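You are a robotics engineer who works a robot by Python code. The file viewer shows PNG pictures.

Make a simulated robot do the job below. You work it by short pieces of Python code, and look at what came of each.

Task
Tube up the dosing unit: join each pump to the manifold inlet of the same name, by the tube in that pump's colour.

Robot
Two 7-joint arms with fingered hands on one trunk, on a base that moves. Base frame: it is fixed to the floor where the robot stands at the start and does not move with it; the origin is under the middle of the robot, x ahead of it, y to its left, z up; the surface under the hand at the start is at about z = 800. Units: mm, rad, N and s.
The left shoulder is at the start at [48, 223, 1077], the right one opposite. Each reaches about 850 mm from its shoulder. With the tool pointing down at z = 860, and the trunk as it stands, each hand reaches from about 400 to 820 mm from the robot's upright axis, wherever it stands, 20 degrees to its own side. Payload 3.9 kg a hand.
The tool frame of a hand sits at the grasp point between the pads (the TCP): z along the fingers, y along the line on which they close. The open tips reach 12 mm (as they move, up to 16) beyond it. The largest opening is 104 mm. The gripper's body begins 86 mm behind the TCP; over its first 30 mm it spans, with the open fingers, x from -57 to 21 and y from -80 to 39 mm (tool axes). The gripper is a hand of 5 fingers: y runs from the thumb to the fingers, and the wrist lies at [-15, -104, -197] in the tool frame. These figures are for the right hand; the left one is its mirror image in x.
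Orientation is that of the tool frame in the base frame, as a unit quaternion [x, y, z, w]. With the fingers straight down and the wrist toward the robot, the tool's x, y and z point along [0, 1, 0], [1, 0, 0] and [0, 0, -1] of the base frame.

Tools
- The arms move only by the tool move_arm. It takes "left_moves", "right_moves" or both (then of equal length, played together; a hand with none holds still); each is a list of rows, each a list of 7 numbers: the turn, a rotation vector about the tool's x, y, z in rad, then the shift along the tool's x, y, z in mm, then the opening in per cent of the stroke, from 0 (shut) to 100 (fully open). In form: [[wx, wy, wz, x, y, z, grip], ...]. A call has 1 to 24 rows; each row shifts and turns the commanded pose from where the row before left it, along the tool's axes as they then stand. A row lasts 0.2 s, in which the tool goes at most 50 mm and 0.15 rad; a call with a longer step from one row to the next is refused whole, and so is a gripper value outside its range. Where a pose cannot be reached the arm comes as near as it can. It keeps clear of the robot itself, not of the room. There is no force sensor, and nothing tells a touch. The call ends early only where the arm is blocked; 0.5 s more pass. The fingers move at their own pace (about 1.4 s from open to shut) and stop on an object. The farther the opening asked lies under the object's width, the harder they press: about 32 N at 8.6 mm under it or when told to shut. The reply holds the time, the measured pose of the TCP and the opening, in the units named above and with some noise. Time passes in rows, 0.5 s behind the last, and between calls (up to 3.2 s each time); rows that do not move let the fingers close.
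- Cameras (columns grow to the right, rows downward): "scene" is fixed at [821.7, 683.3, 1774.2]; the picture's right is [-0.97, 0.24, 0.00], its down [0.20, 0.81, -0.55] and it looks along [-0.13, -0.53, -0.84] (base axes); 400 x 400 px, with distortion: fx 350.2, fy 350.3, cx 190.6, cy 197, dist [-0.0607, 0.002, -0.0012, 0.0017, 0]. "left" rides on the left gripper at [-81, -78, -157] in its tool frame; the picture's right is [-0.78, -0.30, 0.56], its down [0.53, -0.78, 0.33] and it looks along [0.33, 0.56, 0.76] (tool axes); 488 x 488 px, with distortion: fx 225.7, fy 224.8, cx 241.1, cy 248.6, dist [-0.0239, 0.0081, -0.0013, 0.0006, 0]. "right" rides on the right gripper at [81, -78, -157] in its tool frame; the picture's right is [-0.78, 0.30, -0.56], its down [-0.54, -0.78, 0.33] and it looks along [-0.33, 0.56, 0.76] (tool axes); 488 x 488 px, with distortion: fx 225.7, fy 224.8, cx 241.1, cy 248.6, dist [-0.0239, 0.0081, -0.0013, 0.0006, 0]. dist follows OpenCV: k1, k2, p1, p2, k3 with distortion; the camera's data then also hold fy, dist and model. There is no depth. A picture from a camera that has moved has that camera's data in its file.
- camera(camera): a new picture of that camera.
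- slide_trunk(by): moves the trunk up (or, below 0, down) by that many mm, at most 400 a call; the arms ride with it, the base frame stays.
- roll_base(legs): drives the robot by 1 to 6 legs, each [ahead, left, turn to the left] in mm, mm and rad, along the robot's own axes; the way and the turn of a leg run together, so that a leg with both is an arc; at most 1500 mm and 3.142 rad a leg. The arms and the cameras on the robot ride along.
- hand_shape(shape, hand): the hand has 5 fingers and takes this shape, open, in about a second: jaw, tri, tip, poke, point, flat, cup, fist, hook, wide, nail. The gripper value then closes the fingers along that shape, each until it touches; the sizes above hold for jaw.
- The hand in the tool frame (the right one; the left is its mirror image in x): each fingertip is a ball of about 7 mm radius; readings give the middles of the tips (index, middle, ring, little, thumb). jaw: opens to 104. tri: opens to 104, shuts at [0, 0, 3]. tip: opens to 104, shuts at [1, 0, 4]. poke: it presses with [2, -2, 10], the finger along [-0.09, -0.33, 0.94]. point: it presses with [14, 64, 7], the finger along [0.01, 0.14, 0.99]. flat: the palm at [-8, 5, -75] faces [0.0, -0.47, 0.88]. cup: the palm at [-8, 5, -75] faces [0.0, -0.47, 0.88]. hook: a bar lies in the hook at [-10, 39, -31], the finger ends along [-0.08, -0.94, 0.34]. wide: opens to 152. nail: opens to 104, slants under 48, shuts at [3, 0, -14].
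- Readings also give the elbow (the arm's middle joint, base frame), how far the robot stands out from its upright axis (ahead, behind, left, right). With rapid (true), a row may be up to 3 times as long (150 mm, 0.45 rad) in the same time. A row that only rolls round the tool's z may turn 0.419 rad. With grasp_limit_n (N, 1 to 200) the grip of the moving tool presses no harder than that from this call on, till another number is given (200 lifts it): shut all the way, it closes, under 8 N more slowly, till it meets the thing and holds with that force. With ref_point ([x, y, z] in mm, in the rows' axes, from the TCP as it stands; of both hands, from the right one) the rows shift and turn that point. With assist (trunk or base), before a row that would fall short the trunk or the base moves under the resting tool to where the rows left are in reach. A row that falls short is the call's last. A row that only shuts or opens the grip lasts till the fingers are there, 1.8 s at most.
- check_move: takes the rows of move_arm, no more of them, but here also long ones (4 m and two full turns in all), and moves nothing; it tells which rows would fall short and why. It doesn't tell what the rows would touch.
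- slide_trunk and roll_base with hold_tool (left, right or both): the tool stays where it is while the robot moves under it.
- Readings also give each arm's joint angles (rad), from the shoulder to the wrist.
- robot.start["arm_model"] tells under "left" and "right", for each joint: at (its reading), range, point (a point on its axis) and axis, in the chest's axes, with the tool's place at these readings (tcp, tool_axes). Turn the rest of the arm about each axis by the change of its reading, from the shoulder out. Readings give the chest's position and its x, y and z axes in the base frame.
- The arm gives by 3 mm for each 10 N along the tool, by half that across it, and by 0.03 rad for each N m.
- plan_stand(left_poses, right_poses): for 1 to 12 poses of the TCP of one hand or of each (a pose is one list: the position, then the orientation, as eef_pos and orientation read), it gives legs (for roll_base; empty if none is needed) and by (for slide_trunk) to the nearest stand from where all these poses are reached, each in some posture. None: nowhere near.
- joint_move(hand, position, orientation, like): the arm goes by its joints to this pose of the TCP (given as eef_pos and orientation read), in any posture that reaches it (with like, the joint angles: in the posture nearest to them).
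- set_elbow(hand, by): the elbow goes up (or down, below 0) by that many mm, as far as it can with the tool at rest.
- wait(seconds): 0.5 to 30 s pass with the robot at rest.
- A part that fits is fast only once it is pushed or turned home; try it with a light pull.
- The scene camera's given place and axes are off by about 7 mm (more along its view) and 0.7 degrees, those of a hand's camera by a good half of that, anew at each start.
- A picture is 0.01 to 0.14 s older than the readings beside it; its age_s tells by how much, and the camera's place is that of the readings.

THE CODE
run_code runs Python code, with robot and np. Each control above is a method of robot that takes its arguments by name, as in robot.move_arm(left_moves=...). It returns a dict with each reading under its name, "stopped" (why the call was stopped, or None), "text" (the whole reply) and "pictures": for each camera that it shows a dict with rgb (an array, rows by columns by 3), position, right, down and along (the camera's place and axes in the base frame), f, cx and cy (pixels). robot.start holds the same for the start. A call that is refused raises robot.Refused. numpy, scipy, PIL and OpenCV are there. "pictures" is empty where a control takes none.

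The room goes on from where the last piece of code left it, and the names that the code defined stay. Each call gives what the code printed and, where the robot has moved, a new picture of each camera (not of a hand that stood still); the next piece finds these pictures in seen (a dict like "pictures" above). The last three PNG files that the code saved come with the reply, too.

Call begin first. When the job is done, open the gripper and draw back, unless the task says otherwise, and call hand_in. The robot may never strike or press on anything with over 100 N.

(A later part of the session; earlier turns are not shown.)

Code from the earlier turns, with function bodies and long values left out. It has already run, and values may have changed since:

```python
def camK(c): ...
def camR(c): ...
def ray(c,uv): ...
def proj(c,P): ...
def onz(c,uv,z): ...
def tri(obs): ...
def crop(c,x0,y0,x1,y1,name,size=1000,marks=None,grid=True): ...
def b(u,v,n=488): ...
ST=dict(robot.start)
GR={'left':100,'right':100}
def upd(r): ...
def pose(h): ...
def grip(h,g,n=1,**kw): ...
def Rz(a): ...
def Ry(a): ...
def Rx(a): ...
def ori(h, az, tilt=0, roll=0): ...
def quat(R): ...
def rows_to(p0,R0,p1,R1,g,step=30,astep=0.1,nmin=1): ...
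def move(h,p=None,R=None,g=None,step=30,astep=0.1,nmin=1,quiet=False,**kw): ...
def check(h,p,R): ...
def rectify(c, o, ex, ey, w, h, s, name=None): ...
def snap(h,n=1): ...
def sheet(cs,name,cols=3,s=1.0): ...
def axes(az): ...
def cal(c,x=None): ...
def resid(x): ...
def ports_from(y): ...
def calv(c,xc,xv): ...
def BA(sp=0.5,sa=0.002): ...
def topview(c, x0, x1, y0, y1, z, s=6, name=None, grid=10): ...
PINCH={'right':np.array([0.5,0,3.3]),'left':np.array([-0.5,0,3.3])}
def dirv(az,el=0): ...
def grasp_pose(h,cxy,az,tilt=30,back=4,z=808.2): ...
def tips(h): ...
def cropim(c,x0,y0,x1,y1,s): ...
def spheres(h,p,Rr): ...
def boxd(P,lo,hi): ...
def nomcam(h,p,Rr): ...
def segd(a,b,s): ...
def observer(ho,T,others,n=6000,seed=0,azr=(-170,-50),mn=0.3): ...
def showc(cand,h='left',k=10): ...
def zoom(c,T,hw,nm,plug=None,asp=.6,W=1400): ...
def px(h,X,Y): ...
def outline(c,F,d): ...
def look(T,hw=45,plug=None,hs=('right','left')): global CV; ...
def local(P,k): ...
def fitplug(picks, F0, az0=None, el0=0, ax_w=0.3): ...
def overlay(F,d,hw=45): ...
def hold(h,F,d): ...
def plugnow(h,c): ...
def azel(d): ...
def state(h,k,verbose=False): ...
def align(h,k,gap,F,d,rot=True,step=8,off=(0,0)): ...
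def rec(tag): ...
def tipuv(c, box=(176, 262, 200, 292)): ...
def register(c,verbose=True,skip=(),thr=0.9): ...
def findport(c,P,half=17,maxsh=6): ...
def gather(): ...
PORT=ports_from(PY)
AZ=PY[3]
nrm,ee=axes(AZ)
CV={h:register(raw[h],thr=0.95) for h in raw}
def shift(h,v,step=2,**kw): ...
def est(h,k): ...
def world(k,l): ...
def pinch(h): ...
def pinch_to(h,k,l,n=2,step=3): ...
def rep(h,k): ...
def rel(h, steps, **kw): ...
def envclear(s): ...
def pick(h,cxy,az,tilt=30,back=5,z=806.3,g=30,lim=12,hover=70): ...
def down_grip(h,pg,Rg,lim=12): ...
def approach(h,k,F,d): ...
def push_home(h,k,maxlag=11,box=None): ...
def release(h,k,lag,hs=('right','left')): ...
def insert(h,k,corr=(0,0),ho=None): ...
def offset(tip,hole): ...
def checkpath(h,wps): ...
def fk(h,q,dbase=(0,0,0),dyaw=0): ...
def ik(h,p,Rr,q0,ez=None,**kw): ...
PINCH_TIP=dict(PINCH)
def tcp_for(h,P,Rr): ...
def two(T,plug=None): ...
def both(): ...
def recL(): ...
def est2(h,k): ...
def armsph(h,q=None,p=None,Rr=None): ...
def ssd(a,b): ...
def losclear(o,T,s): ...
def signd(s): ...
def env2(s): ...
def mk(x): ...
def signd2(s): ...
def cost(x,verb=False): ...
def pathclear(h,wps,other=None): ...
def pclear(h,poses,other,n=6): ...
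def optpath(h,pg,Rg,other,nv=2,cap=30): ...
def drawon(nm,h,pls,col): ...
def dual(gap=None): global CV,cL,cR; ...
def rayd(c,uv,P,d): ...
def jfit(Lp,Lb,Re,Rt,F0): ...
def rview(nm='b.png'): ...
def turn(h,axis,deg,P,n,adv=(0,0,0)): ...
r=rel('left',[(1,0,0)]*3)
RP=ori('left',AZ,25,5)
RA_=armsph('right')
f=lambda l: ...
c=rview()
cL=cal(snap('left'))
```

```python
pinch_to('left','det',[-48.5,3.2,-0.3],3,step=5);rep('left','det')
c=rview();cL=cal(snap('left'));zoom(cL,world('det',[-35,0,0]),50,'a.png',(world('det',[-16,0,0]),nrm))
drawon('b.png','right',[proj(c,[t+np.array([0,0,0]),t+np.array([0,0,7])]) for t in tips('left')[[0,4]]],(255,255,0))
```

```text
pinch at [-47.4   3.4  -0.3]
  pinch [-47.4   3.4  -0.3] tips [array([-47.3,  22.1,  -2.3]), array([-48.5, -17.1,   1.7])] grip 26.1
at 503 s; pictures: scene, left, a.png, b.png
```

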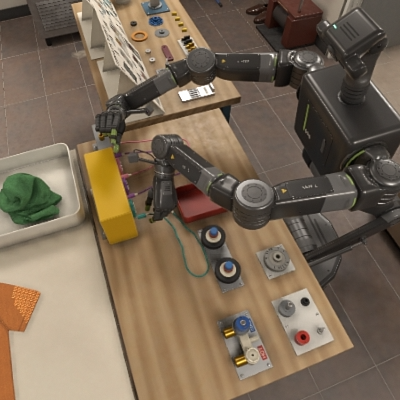

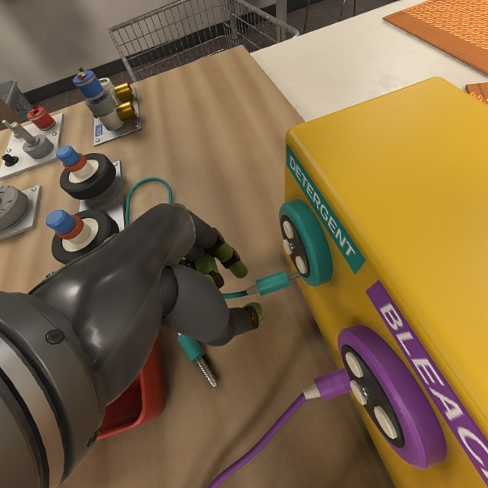

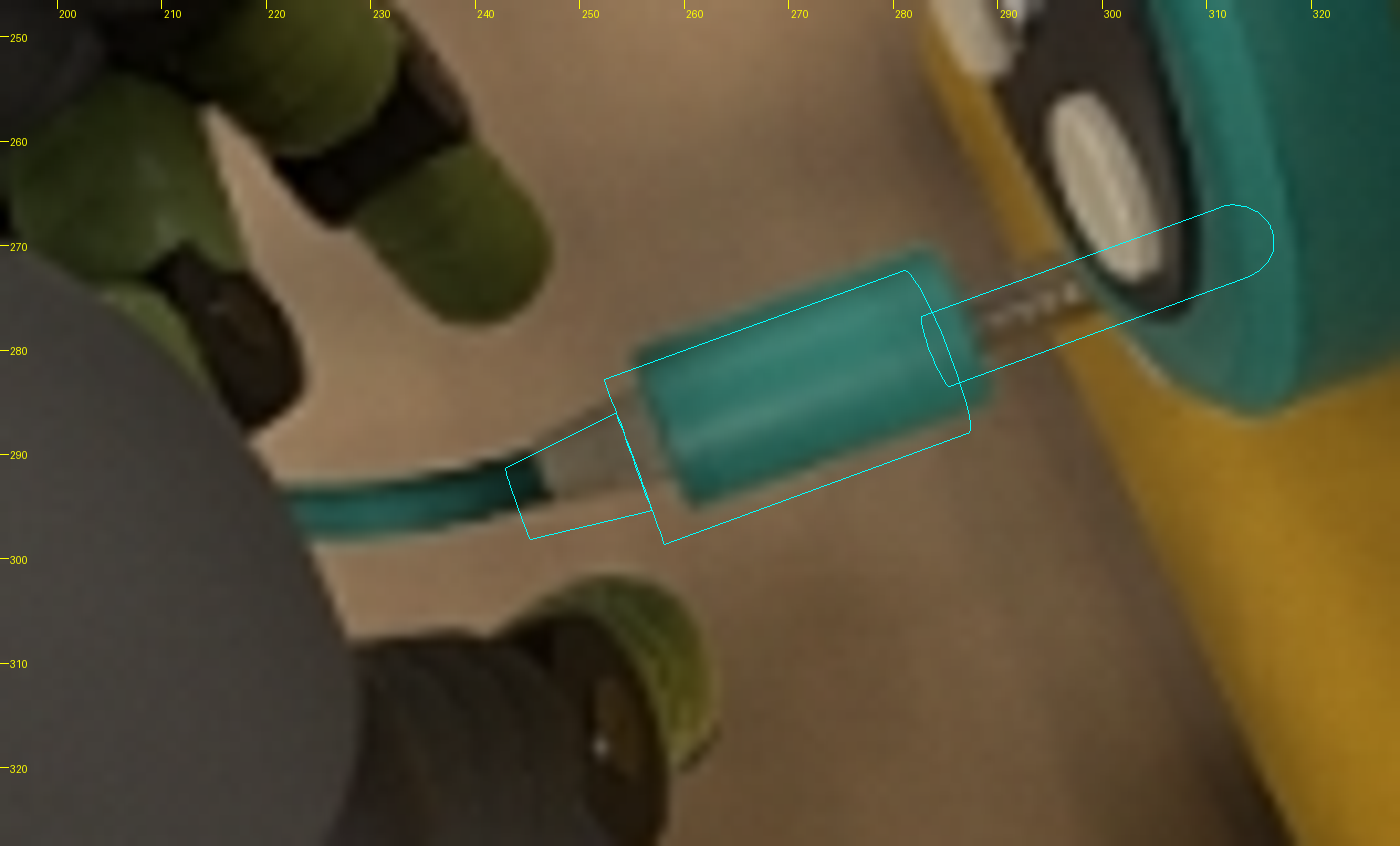

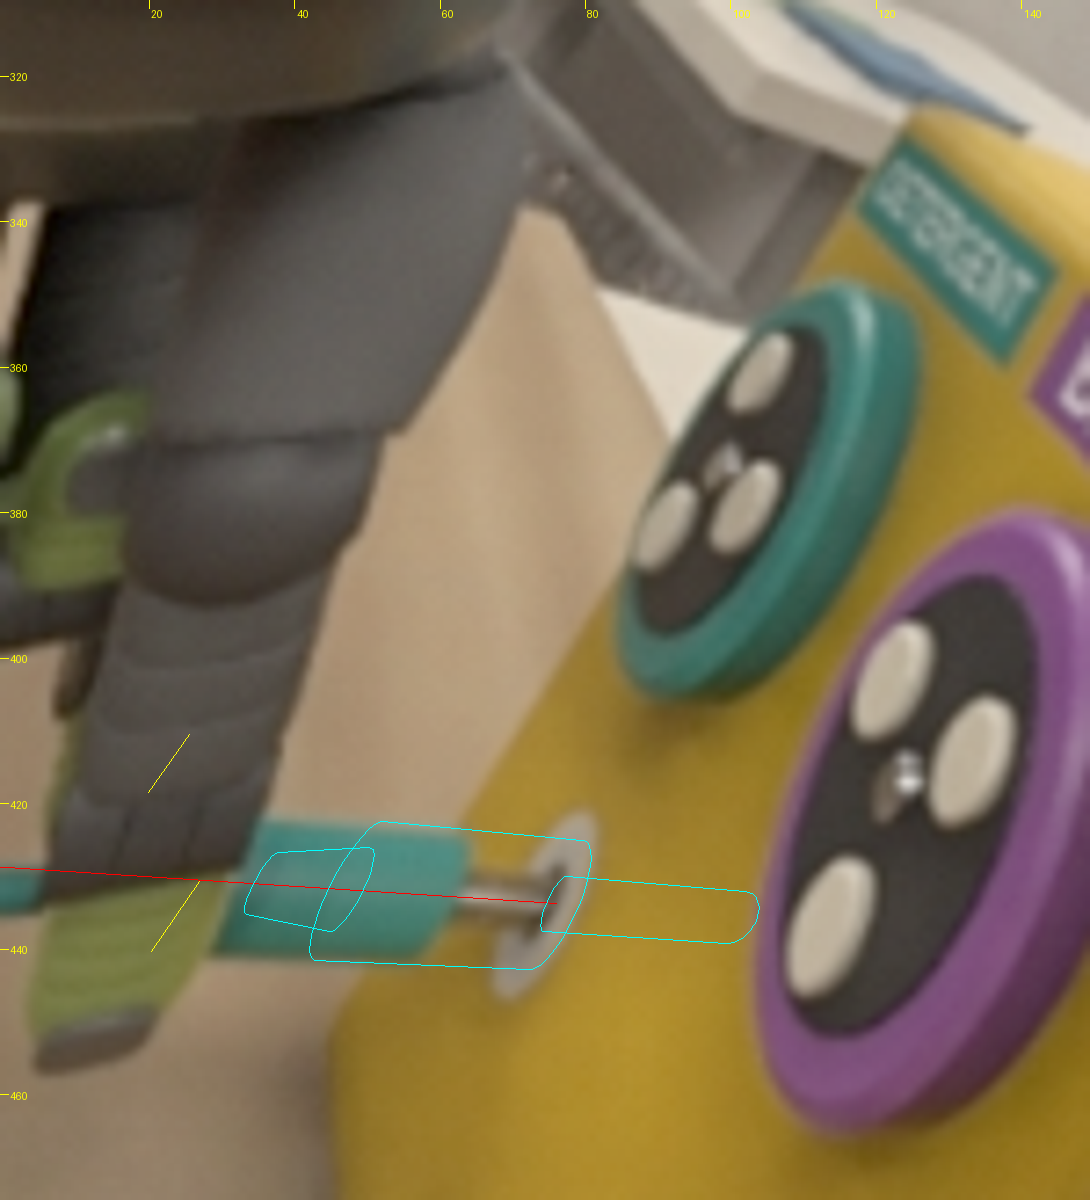

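```python
def push_home2(h,k,off=0,maxlag=11,box=None):
    grip(h,0,grasp_limit_n=14);upd(robot.wait(seconds=0.5));rep(h,k)
    a0=local(pinch(h),k)[0];cmd=0;ims=[];last=a0
    box=box or ((185,255,265,315) if h=='right' else (222,255,302,315))
    for i in range(12):
        r=rel(h,[(1,0,0)]*3);cmd+=3;l=local(pinch(h),k);lag=cmd-(l[0]-a0)
        print('  pinch',l.round(1),'lag',round(lag,1),'tips',[local(t,k).round(1) for t in tips(h)[[0,4]]],'SHORT' if 'out of reach' in r['text'] else '');ims.append(cropim(snap(h),*box,4.5))
        if r['stopped'] or lag>maxlag or l[0]>-27.5+off or abs(l[2])>5: break
        if l[0]>-31.5+off and lag>6.5 and l[0]-last<1.2: break
        last=l[0]
    sheet(ims,'c.png',4);return lag
lag=push_home2('left','det',2.5);c=rview()
```

```text
pinch [-47.1   3.6  -0.4] tips [array([-46.3,   7.7,  -0.9]), array([-47.5,  -7.1,   1.4])] grip 0.3
  pinch [-47.8   3.3  -1.2] lag 3.6 tips [array([-46.9,   7.5,  -1.7]), array([-48.1,  -7.4,   0.6])] 
  pinch [-45.3   2.6  -0.2] lag 4.2 tips [array([-44.5,   6.8,  -0.7]), array([-45.6,  -8.1,   1.6])] 
  pinch [-43.9   2.5   0.8] lag 5.8 tips [array([-43.1,   6.6,   0.3]), array([-45.9,  -8.6,   0.6])] 
  pinch [-41.5   2.7   0.2] lag 6.4 tips [array([-40.7,   6.8,  -0.3]), array([-45.3,  -8.4,  -0.4])] 
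  pinch [-39.9   2.5   1.1] lag 7.8 tips [array([-39.7,   7.8,  -0.2]), array([-44.4,  -6.6,   0.7])] 
  pinch [-35.2   2.4   0.3] lag 6.1 tips [array([-34.8,   6.9,  -0.5]), array([-39.7,  -6.7,  -0.1])] 
  pinch [-34.    2.9   1.1] lag 7.8 tips [array([-33.5,   7.4,   0.3]), array([-38.4,  -6.3,   0.7])] 
  pinch [-29.6   3.    0.6] lag 6.5 tips [array([-29.2,   7.5,  -0.2]), array([-34.1,  -6.1,   0.2])] 
  pinch [-29.1   2.9   0.7] lag 9.0 tips [array([-28.7,   7.4,  -0.1]), array([-33.6,  -6.3,   0.3])] 
  pinch [-28.8   2.3   1.2] lag 11.7 tips [array([-28.1,   8.2,   0.1]), array([-33.3,  -6.8,   0.8])]
at 514 s; pictures: scene, right, left, c.png, b.png
```

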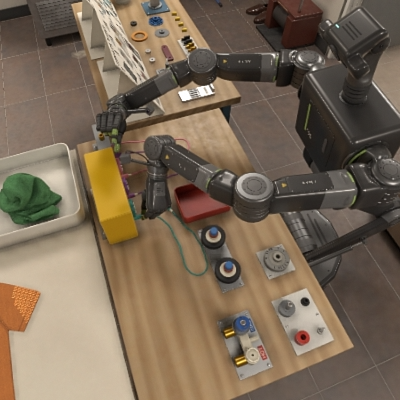

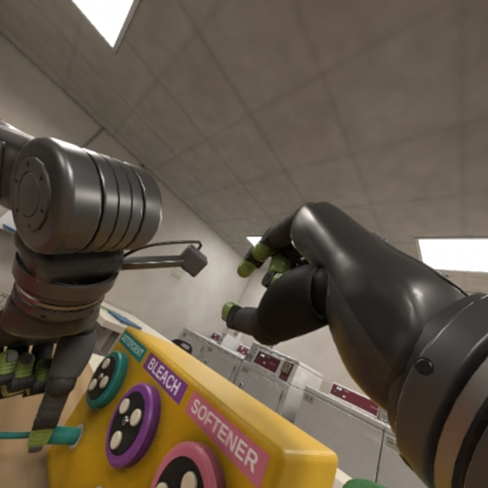

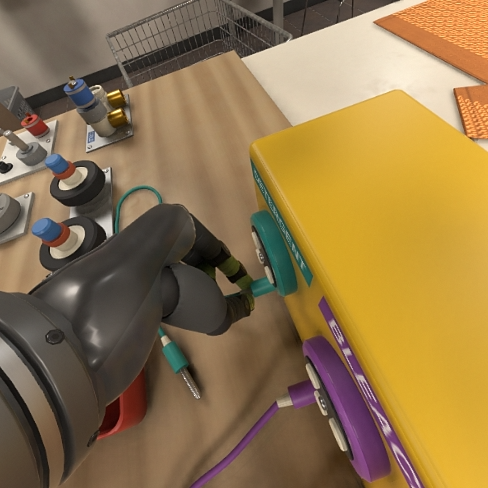

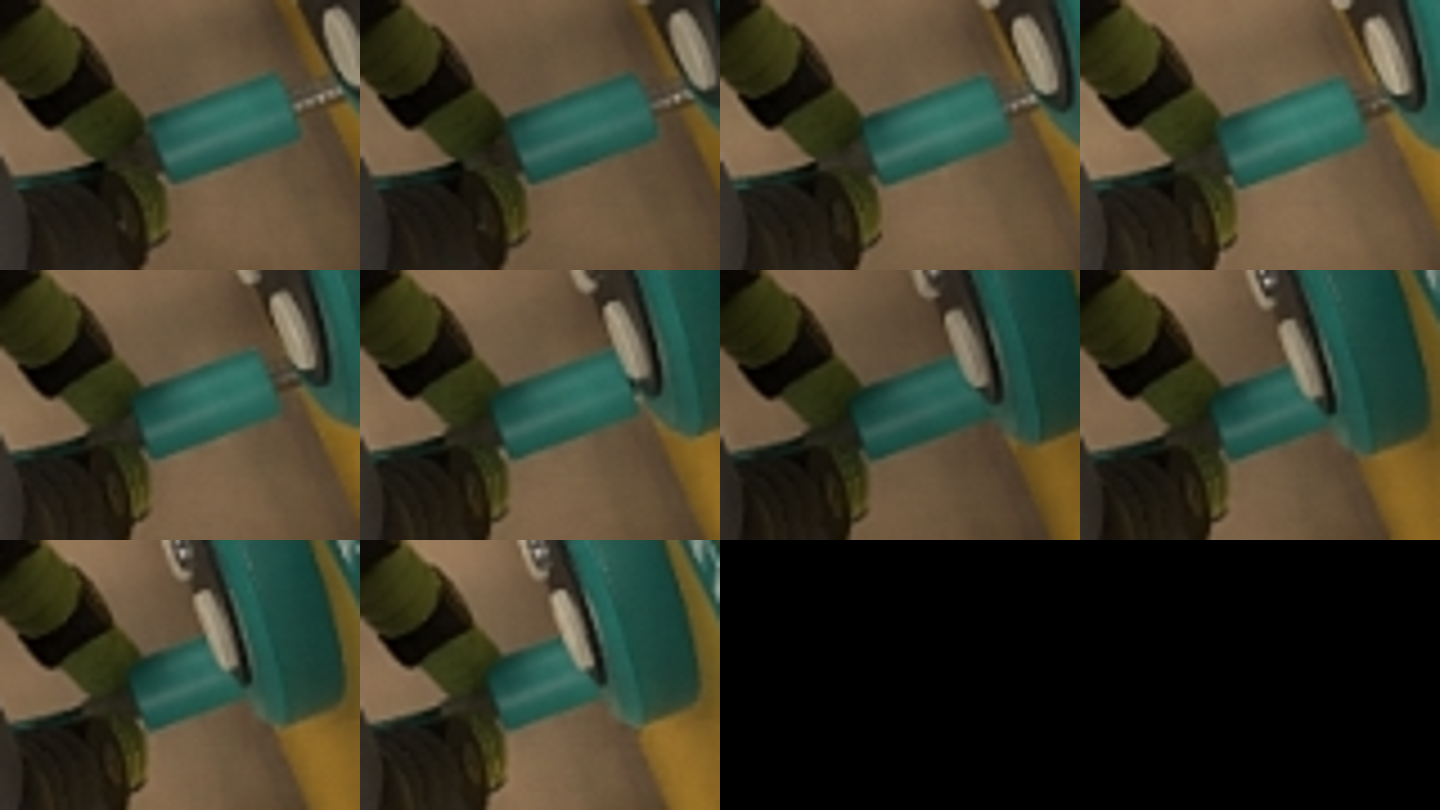

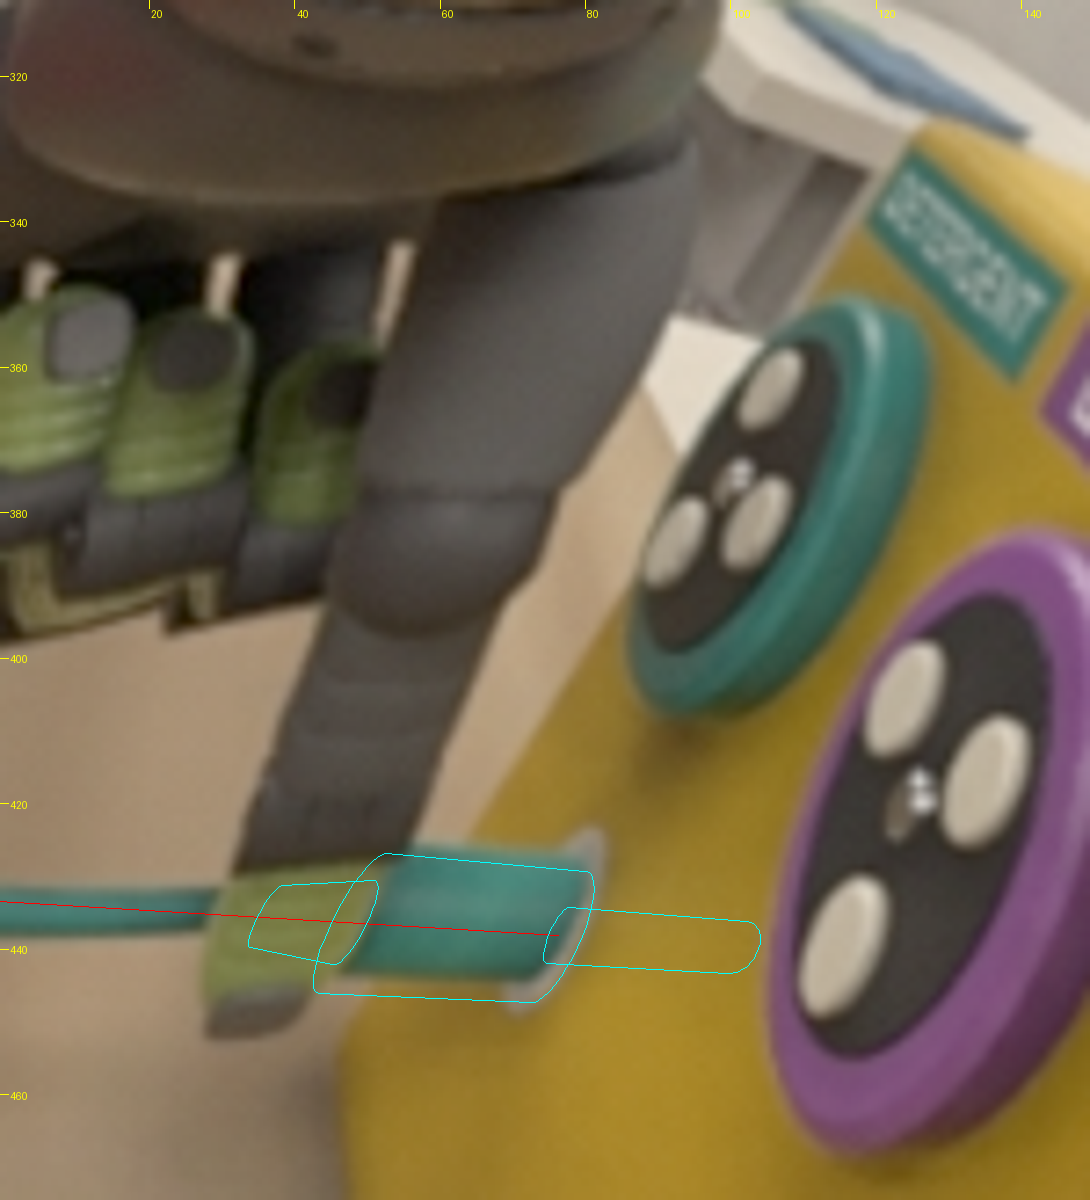

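```python
release('left','det',lag,hs=('left','right'));c=rview('c.png')
```

```text
pinch [-30.1   1.9   0.6] tips [array([-29.3,   6.8,   0.3]), array([-33.8,  -7.6,   1.1])] grip 0.6
  pinch [-34.7   3.2   0.8] tips [array([-32.9,   7.1,   0.5]), array([-35.6,  -7.8,   1.1])] grip 0.0
  moved(ahead,left,up) [-26.1   1.9  28.4] turn [0. 0. 0.] grip 24.3
left no ports {}
right no ports {}
at 521 s; pictures: scene, left, a.png, b.png, c.png
```

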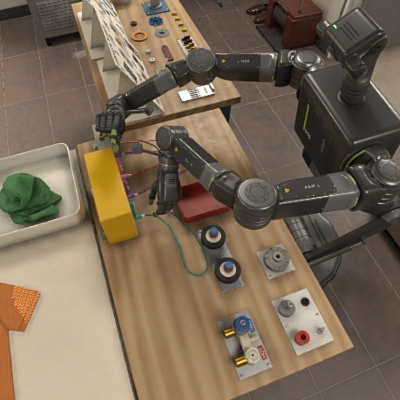

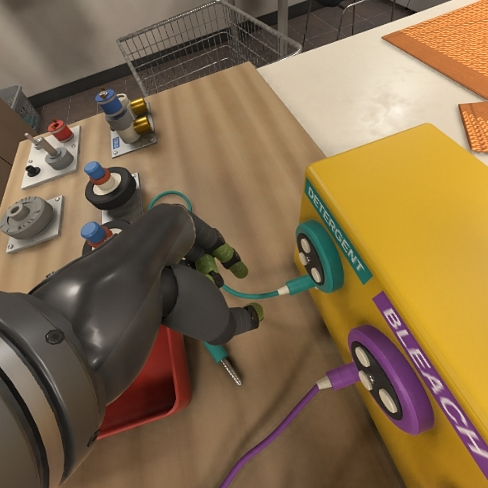

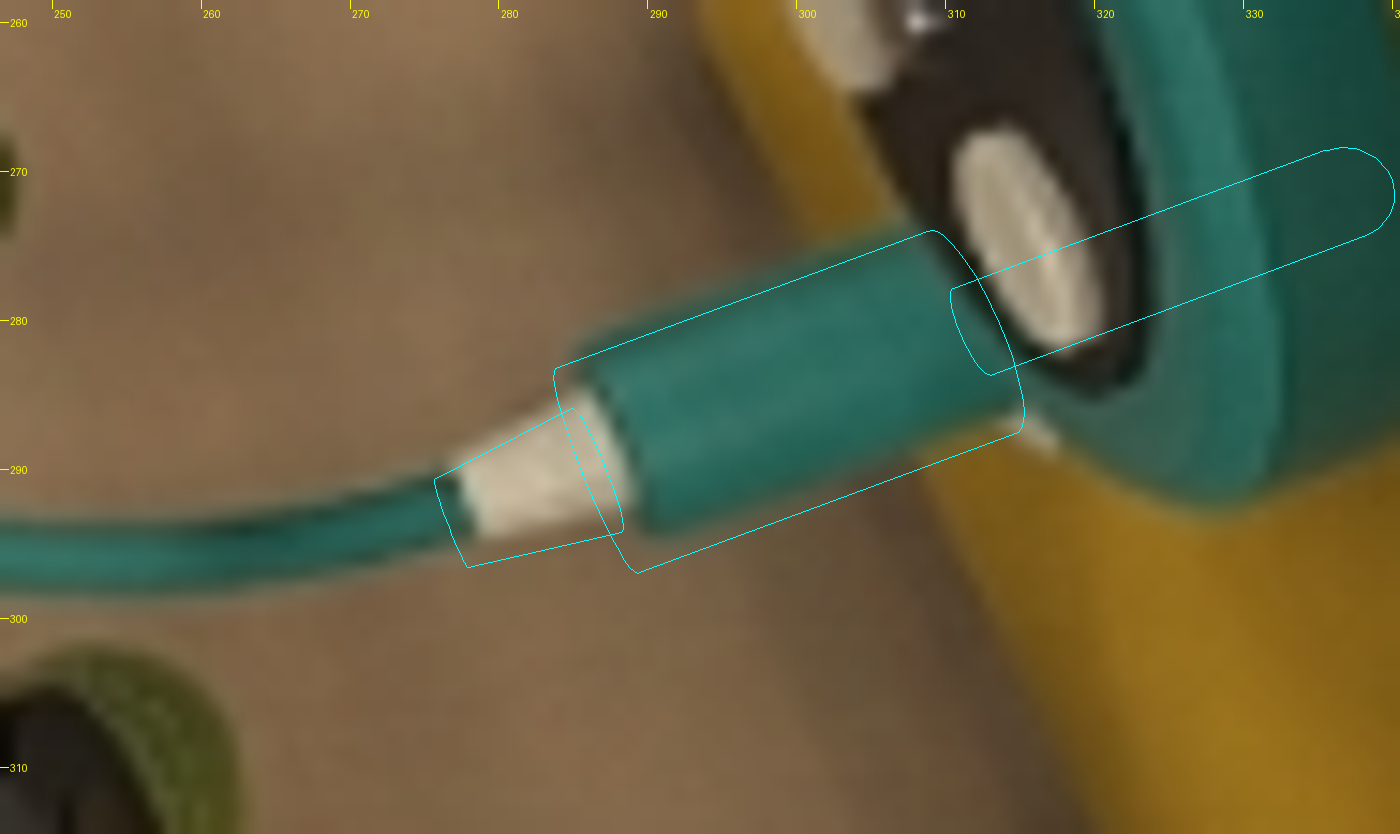

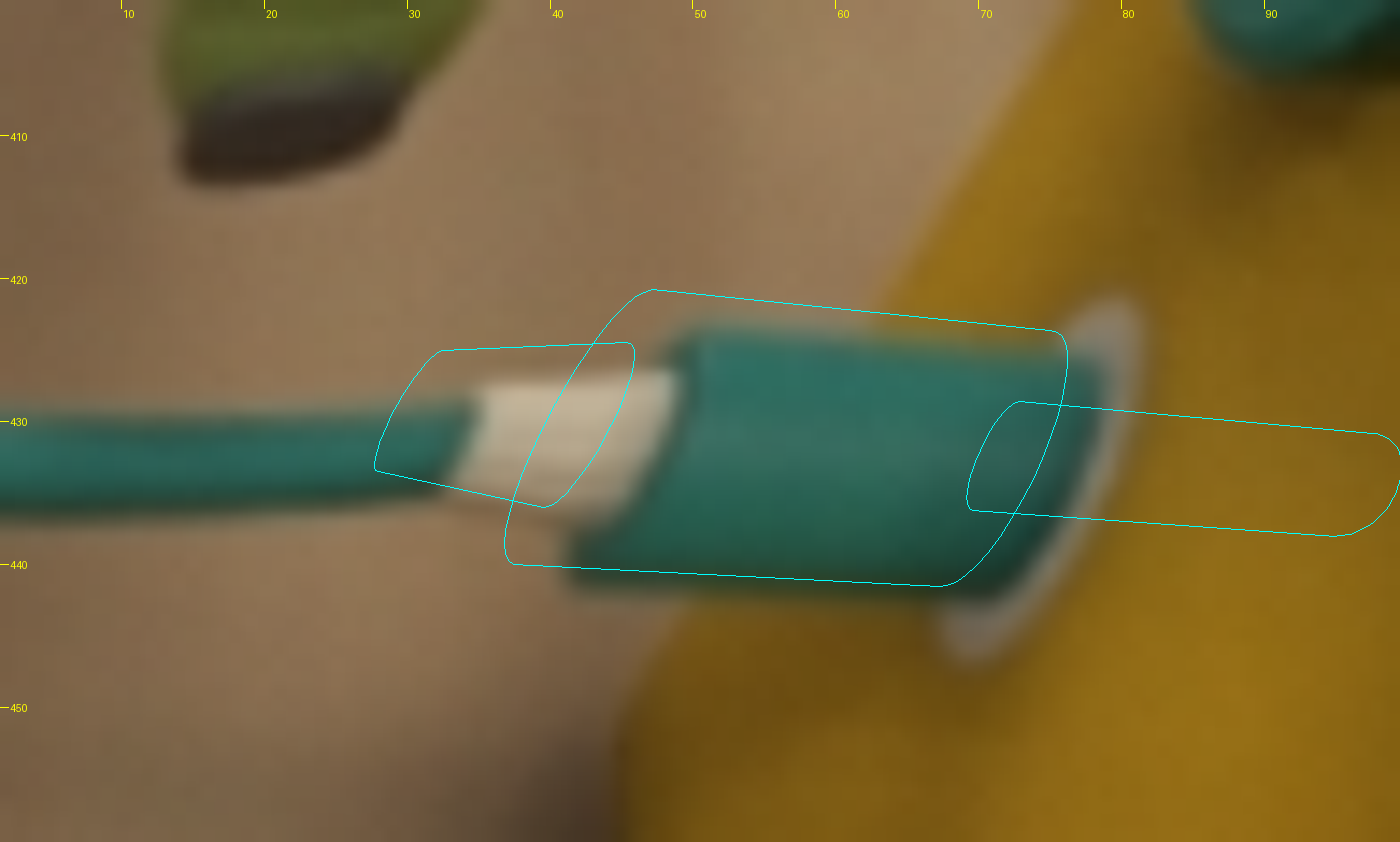

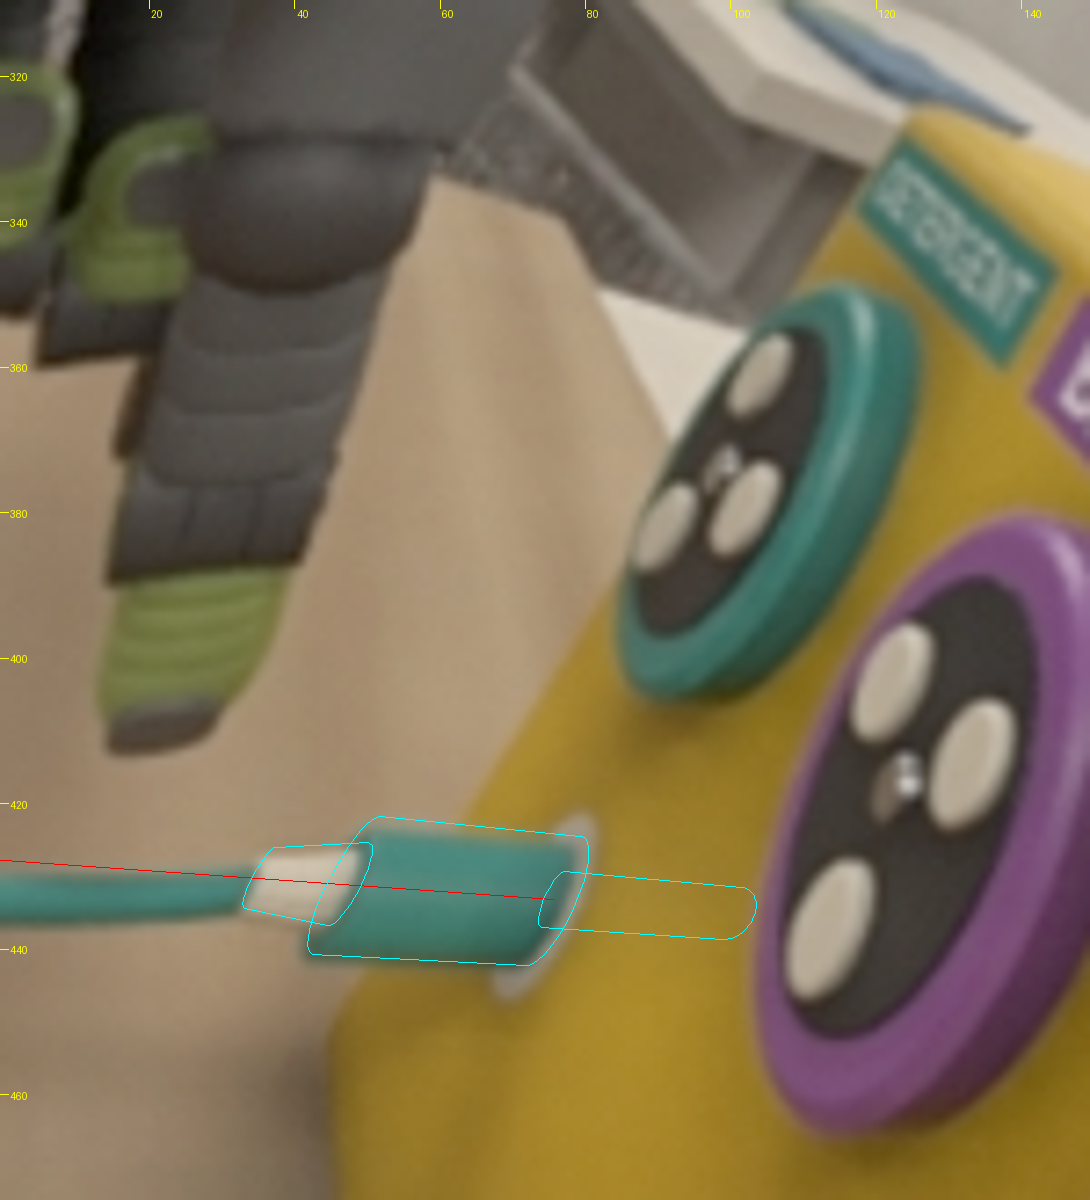

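```python
p,Rr=pose('left');w=[(p+[-15,60,50],ori('left',-10,22,5)),(np.array([745,200,935.]),ori('left',-50,15,0))]
print(checkpath('left',w));pathclear('left',w,armsph('right'))
```

```text
every row is in reach
[(41, 320, 63), (42, 336, 74), (43, 352, 86), (47, 368, 98), (51, 384, 110), (54, 400, 122), (61, 412, 126), (65, 417, 132), (69, 417, 139), (73, 418, 147), (73, 420, 157), (69, 424, 168)]
at 521 s; pictures: scene
```

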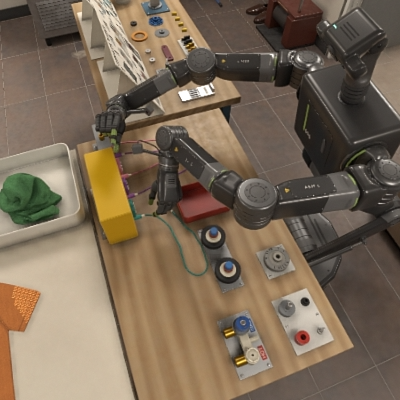

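```python
for p,Rr in w: move('left',p,Rr,step=20)
print(ST['left_joint angles'])
LA=armsph('left')
wr=optpath('right',np.array([770,-60,960.]),ori('right',110,15,-20),LA,nv=1,cap=40)
print([x[0].round() for x in wr]);pathclear('right',wr,LA);print(checkpath('right',wr))
cL=cal(snap('left'));topview(cL,660,880,40,420,806,s=3.5,name='a.png',grid=20);
```

```text
left at [783.9 193.4 923.3] err [1.4 1.2 0.3] ang 0.46 grip 24.3
left at [744.2 198.2 935.5] err [-0.8 -1.8  0.5] ang 0.55 grip 24.3
[1.892, 0.529, -1.627, 1.855, 1.049, -1.637, 2.082]
[ 39.  41.  49.  69.  97. 117. 109.  97.  86.  78.  71.  67.]
[array([ 782.,  -21., 1057.]), array([770., -60., 960.])]
[(39, 36, 162), (57, 41, 153), (70, 49, 144), (85, 69, 136), (101, 97, 129), (117, 126, 123), (109, 132, 132), (97, 137, 140), (86, 142, 149), (78, 146, 155), (71, 150, 156), (67, 152, 148)]
every row is in reach
at 524 s; pictures: scene, left, a.png
```

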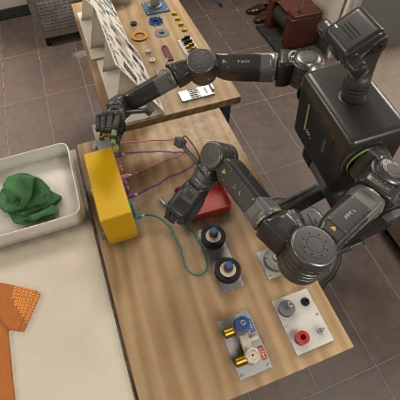

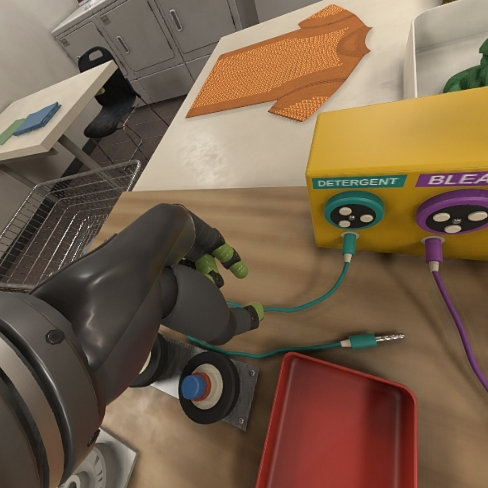

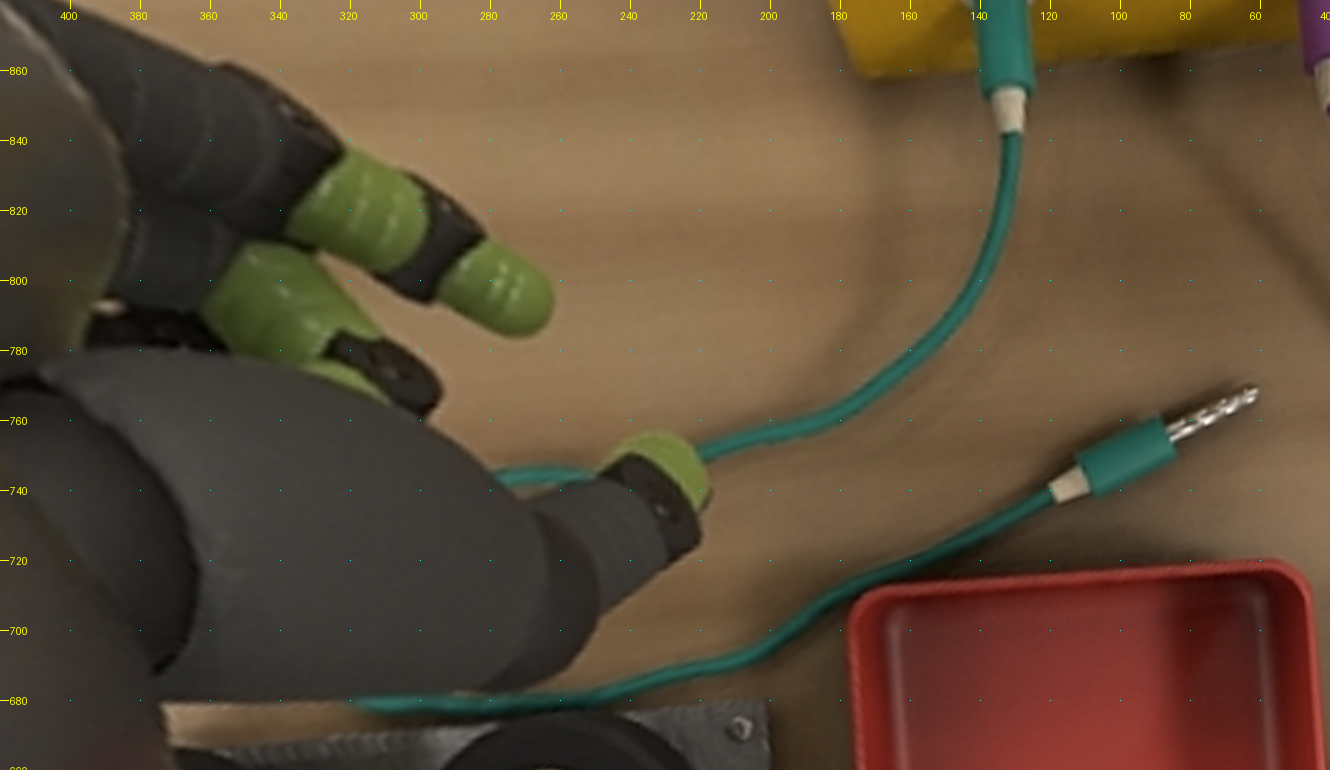

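```python
for p,Rr in wr: move('right',p,Rr,step=18,astep=.08)
w=[(np.array([680,-110,990.]),ori('right',30,15,0))]
pathclear('right',w,LA);print(checkpath('right',w))
topview(cL,540,780,20,220,836,s=4,name='b.png',grid=20);print(cL['position'])
```

```text
right at [ 780.   -21.2 1057.9] err [-2.024 -0.224  0.776] ang 0.51 grip 24.5
right at [770.8 -59.4 960.3] err [0.8 0.6 0.3] ang 0.57 grip 24.5
[(83, 168, 132), (100, 171, 118), (117, 168, 106), (127, 168, 98), (136, 171, 96), (147, 176, 101)]
every row is in reach
[ 708.916  119.424 1107.052]
at 528 s; pictures: scene, right, b.png
```

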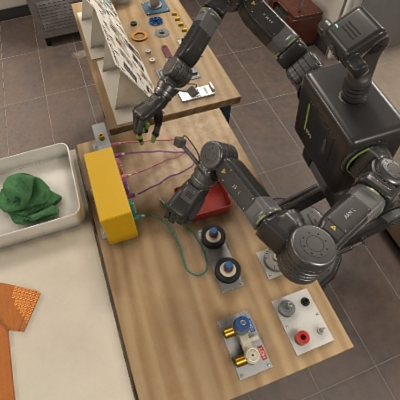

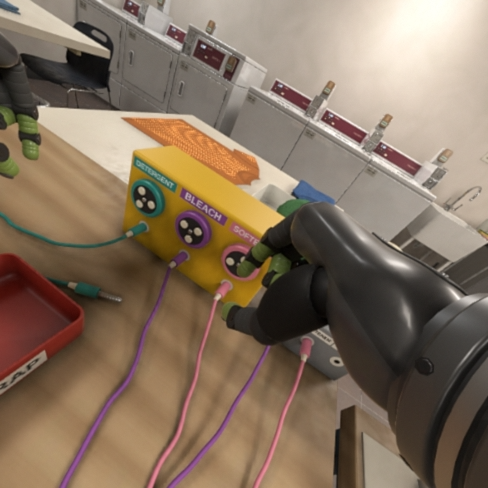

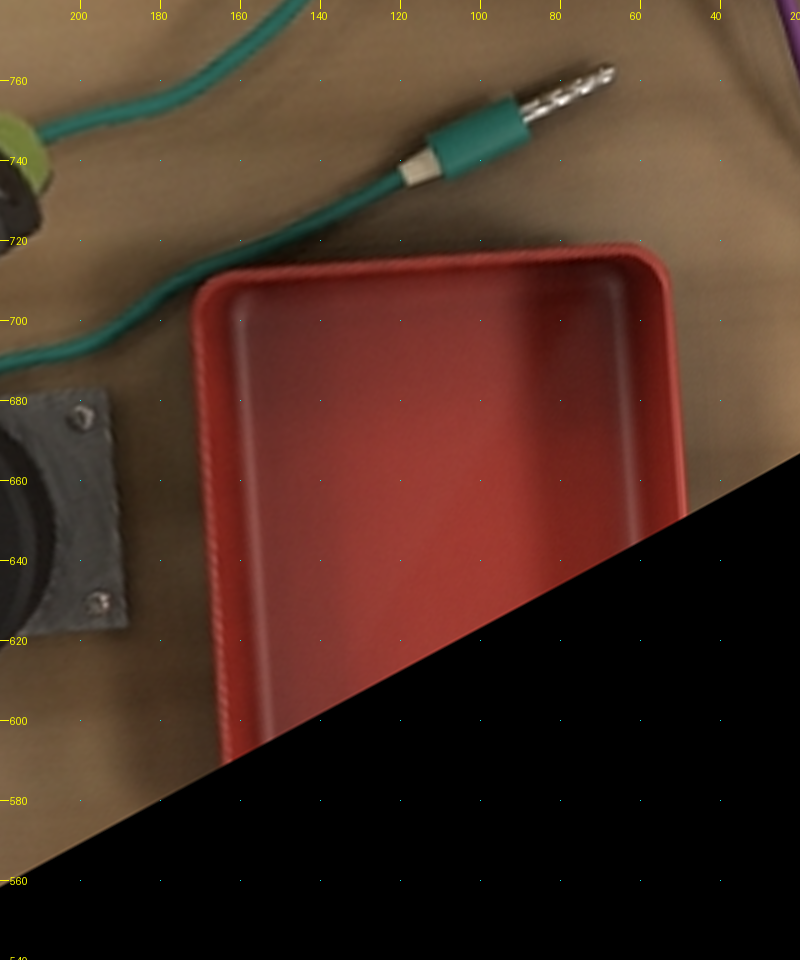

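```python
move('right',*w[0],step=20,astep=.1)
cR=cal(snap('right'));topview(cR,500,900,-280,200,803,s=2.6,name='a.png',grid=20);print(ST['right_joint angles'])
```

```text
right at [ 679.5 -110.1  988.9] err [-0.5 -0.1 -1.1] ang 0.53 grip 24.5
[2.452, 0.688, -2.087, 2.084, -1.726, 1.581, -0.73]
at 532 s; pictures: scene, right, a.png
```

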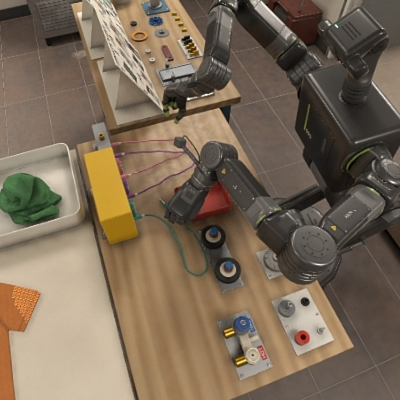

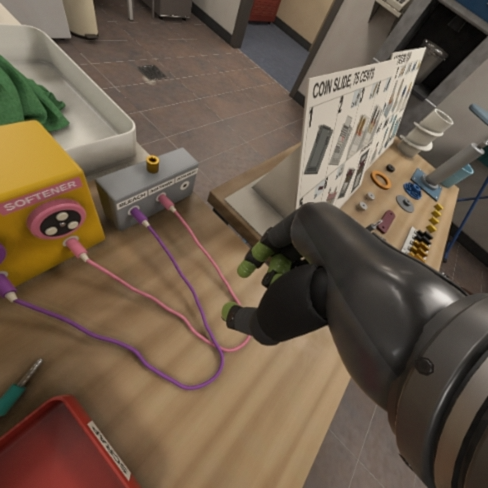

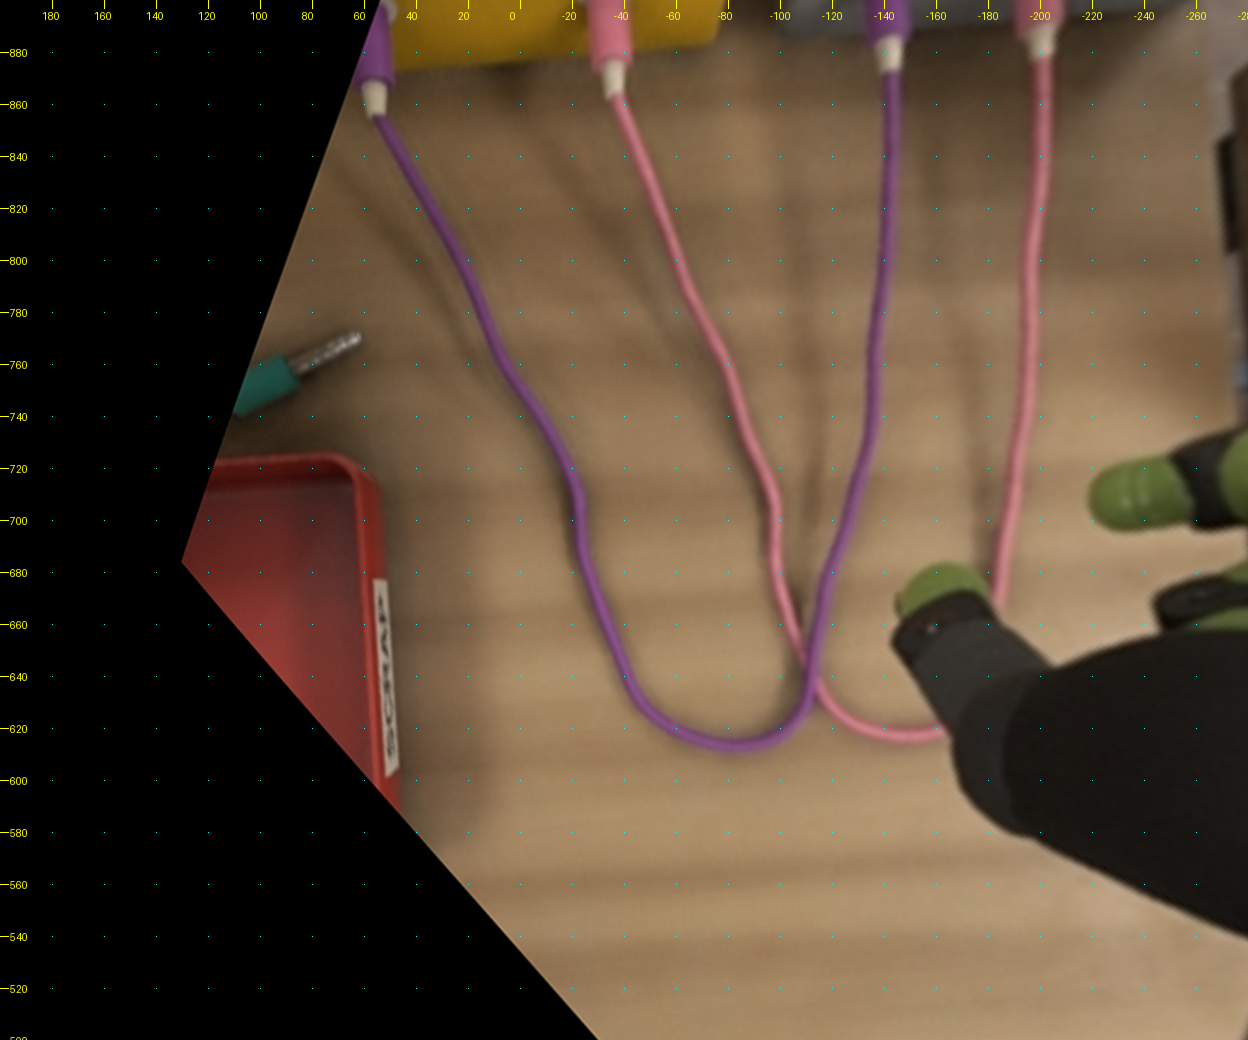

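```python
azB=-61.5;FB=np.array([753.7,86.5,806.3]);S=FB+dirv(azB)*16
Rg=ori('left',azB,12,6);pg=S+[0,0,1.0]-Rg@PINCH['left']
w=[(pg+[0,0,75],Rg),(pg,Rg),(pg+[22,-14,0],Rg)]
print(checkpath('left',w))
# right observer, out of the way
RO=ori('right',100,15,-15);pO=np.array([690,-150,930.])
q,_=ik('left',pg,Rg,np.array(ST['left_joint angles']));LG=armsph('left',q,pg,Rg);print(q.round(2))
pathclear('right',[(pO,RO)],LG);print(checkpath('right',[(pO,RO)]))
print(ssd(armsph('left',q,pg+[0,0,75],Rg),armsph('right',ik('right',pO,RO,np.array(ST['right_joint angles']))[0],pO,RO)))
```

```text
every row is in reach
[ 1.67  0.19 -1.72  1.5   0.97 -1.4   1.98]
[(136, 163, 79), (126, 150, 89), (117, 138, 100), (107, 127, 111), (99, 117, 116), (90, 109, 117)]
every row is in reach
133.99145322266864
at 532 s; pictures: scene
```

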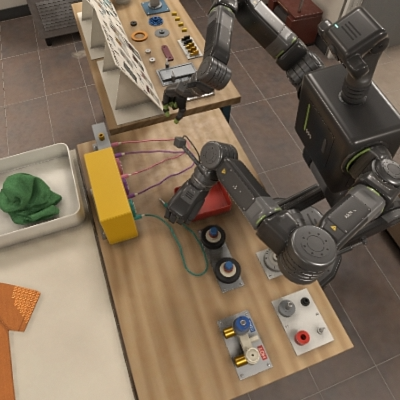

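```python
move('right',pO+[60,0,0],RO,step=20)
move('left',pg+[0,0,75],Rg,g=14,step=20);move('left',pg+[0,0,38],Rg,step=10)
def lookB(F,az,hw=60):
    global CV
    CV={}
    for h,nm in zip(('left','right'),['a.png','b.png']):
        CV[h]=cal(snap(h));zoom(CV[h],F+[0,0,12],hw,nm,(F,dirv(az)),asp=.75,W=1200)
lookB(FB,azB,75)
```

```text
right at [ 750.  -150.3  929.9] err [ 0.  -0.3 -0.1] ang 0.42 grip 24.5
left at [762.4  74.7 884.2] err [ 1.339  1.072 -1.207] ang 0.2 grip 14.1
left at [759.3  70.9 848.7] err [-1.761 -2.728  0.293] ang 0.27 grip 14.1
at 538 s; pictures: scene, right, left, a.png, b.png
```

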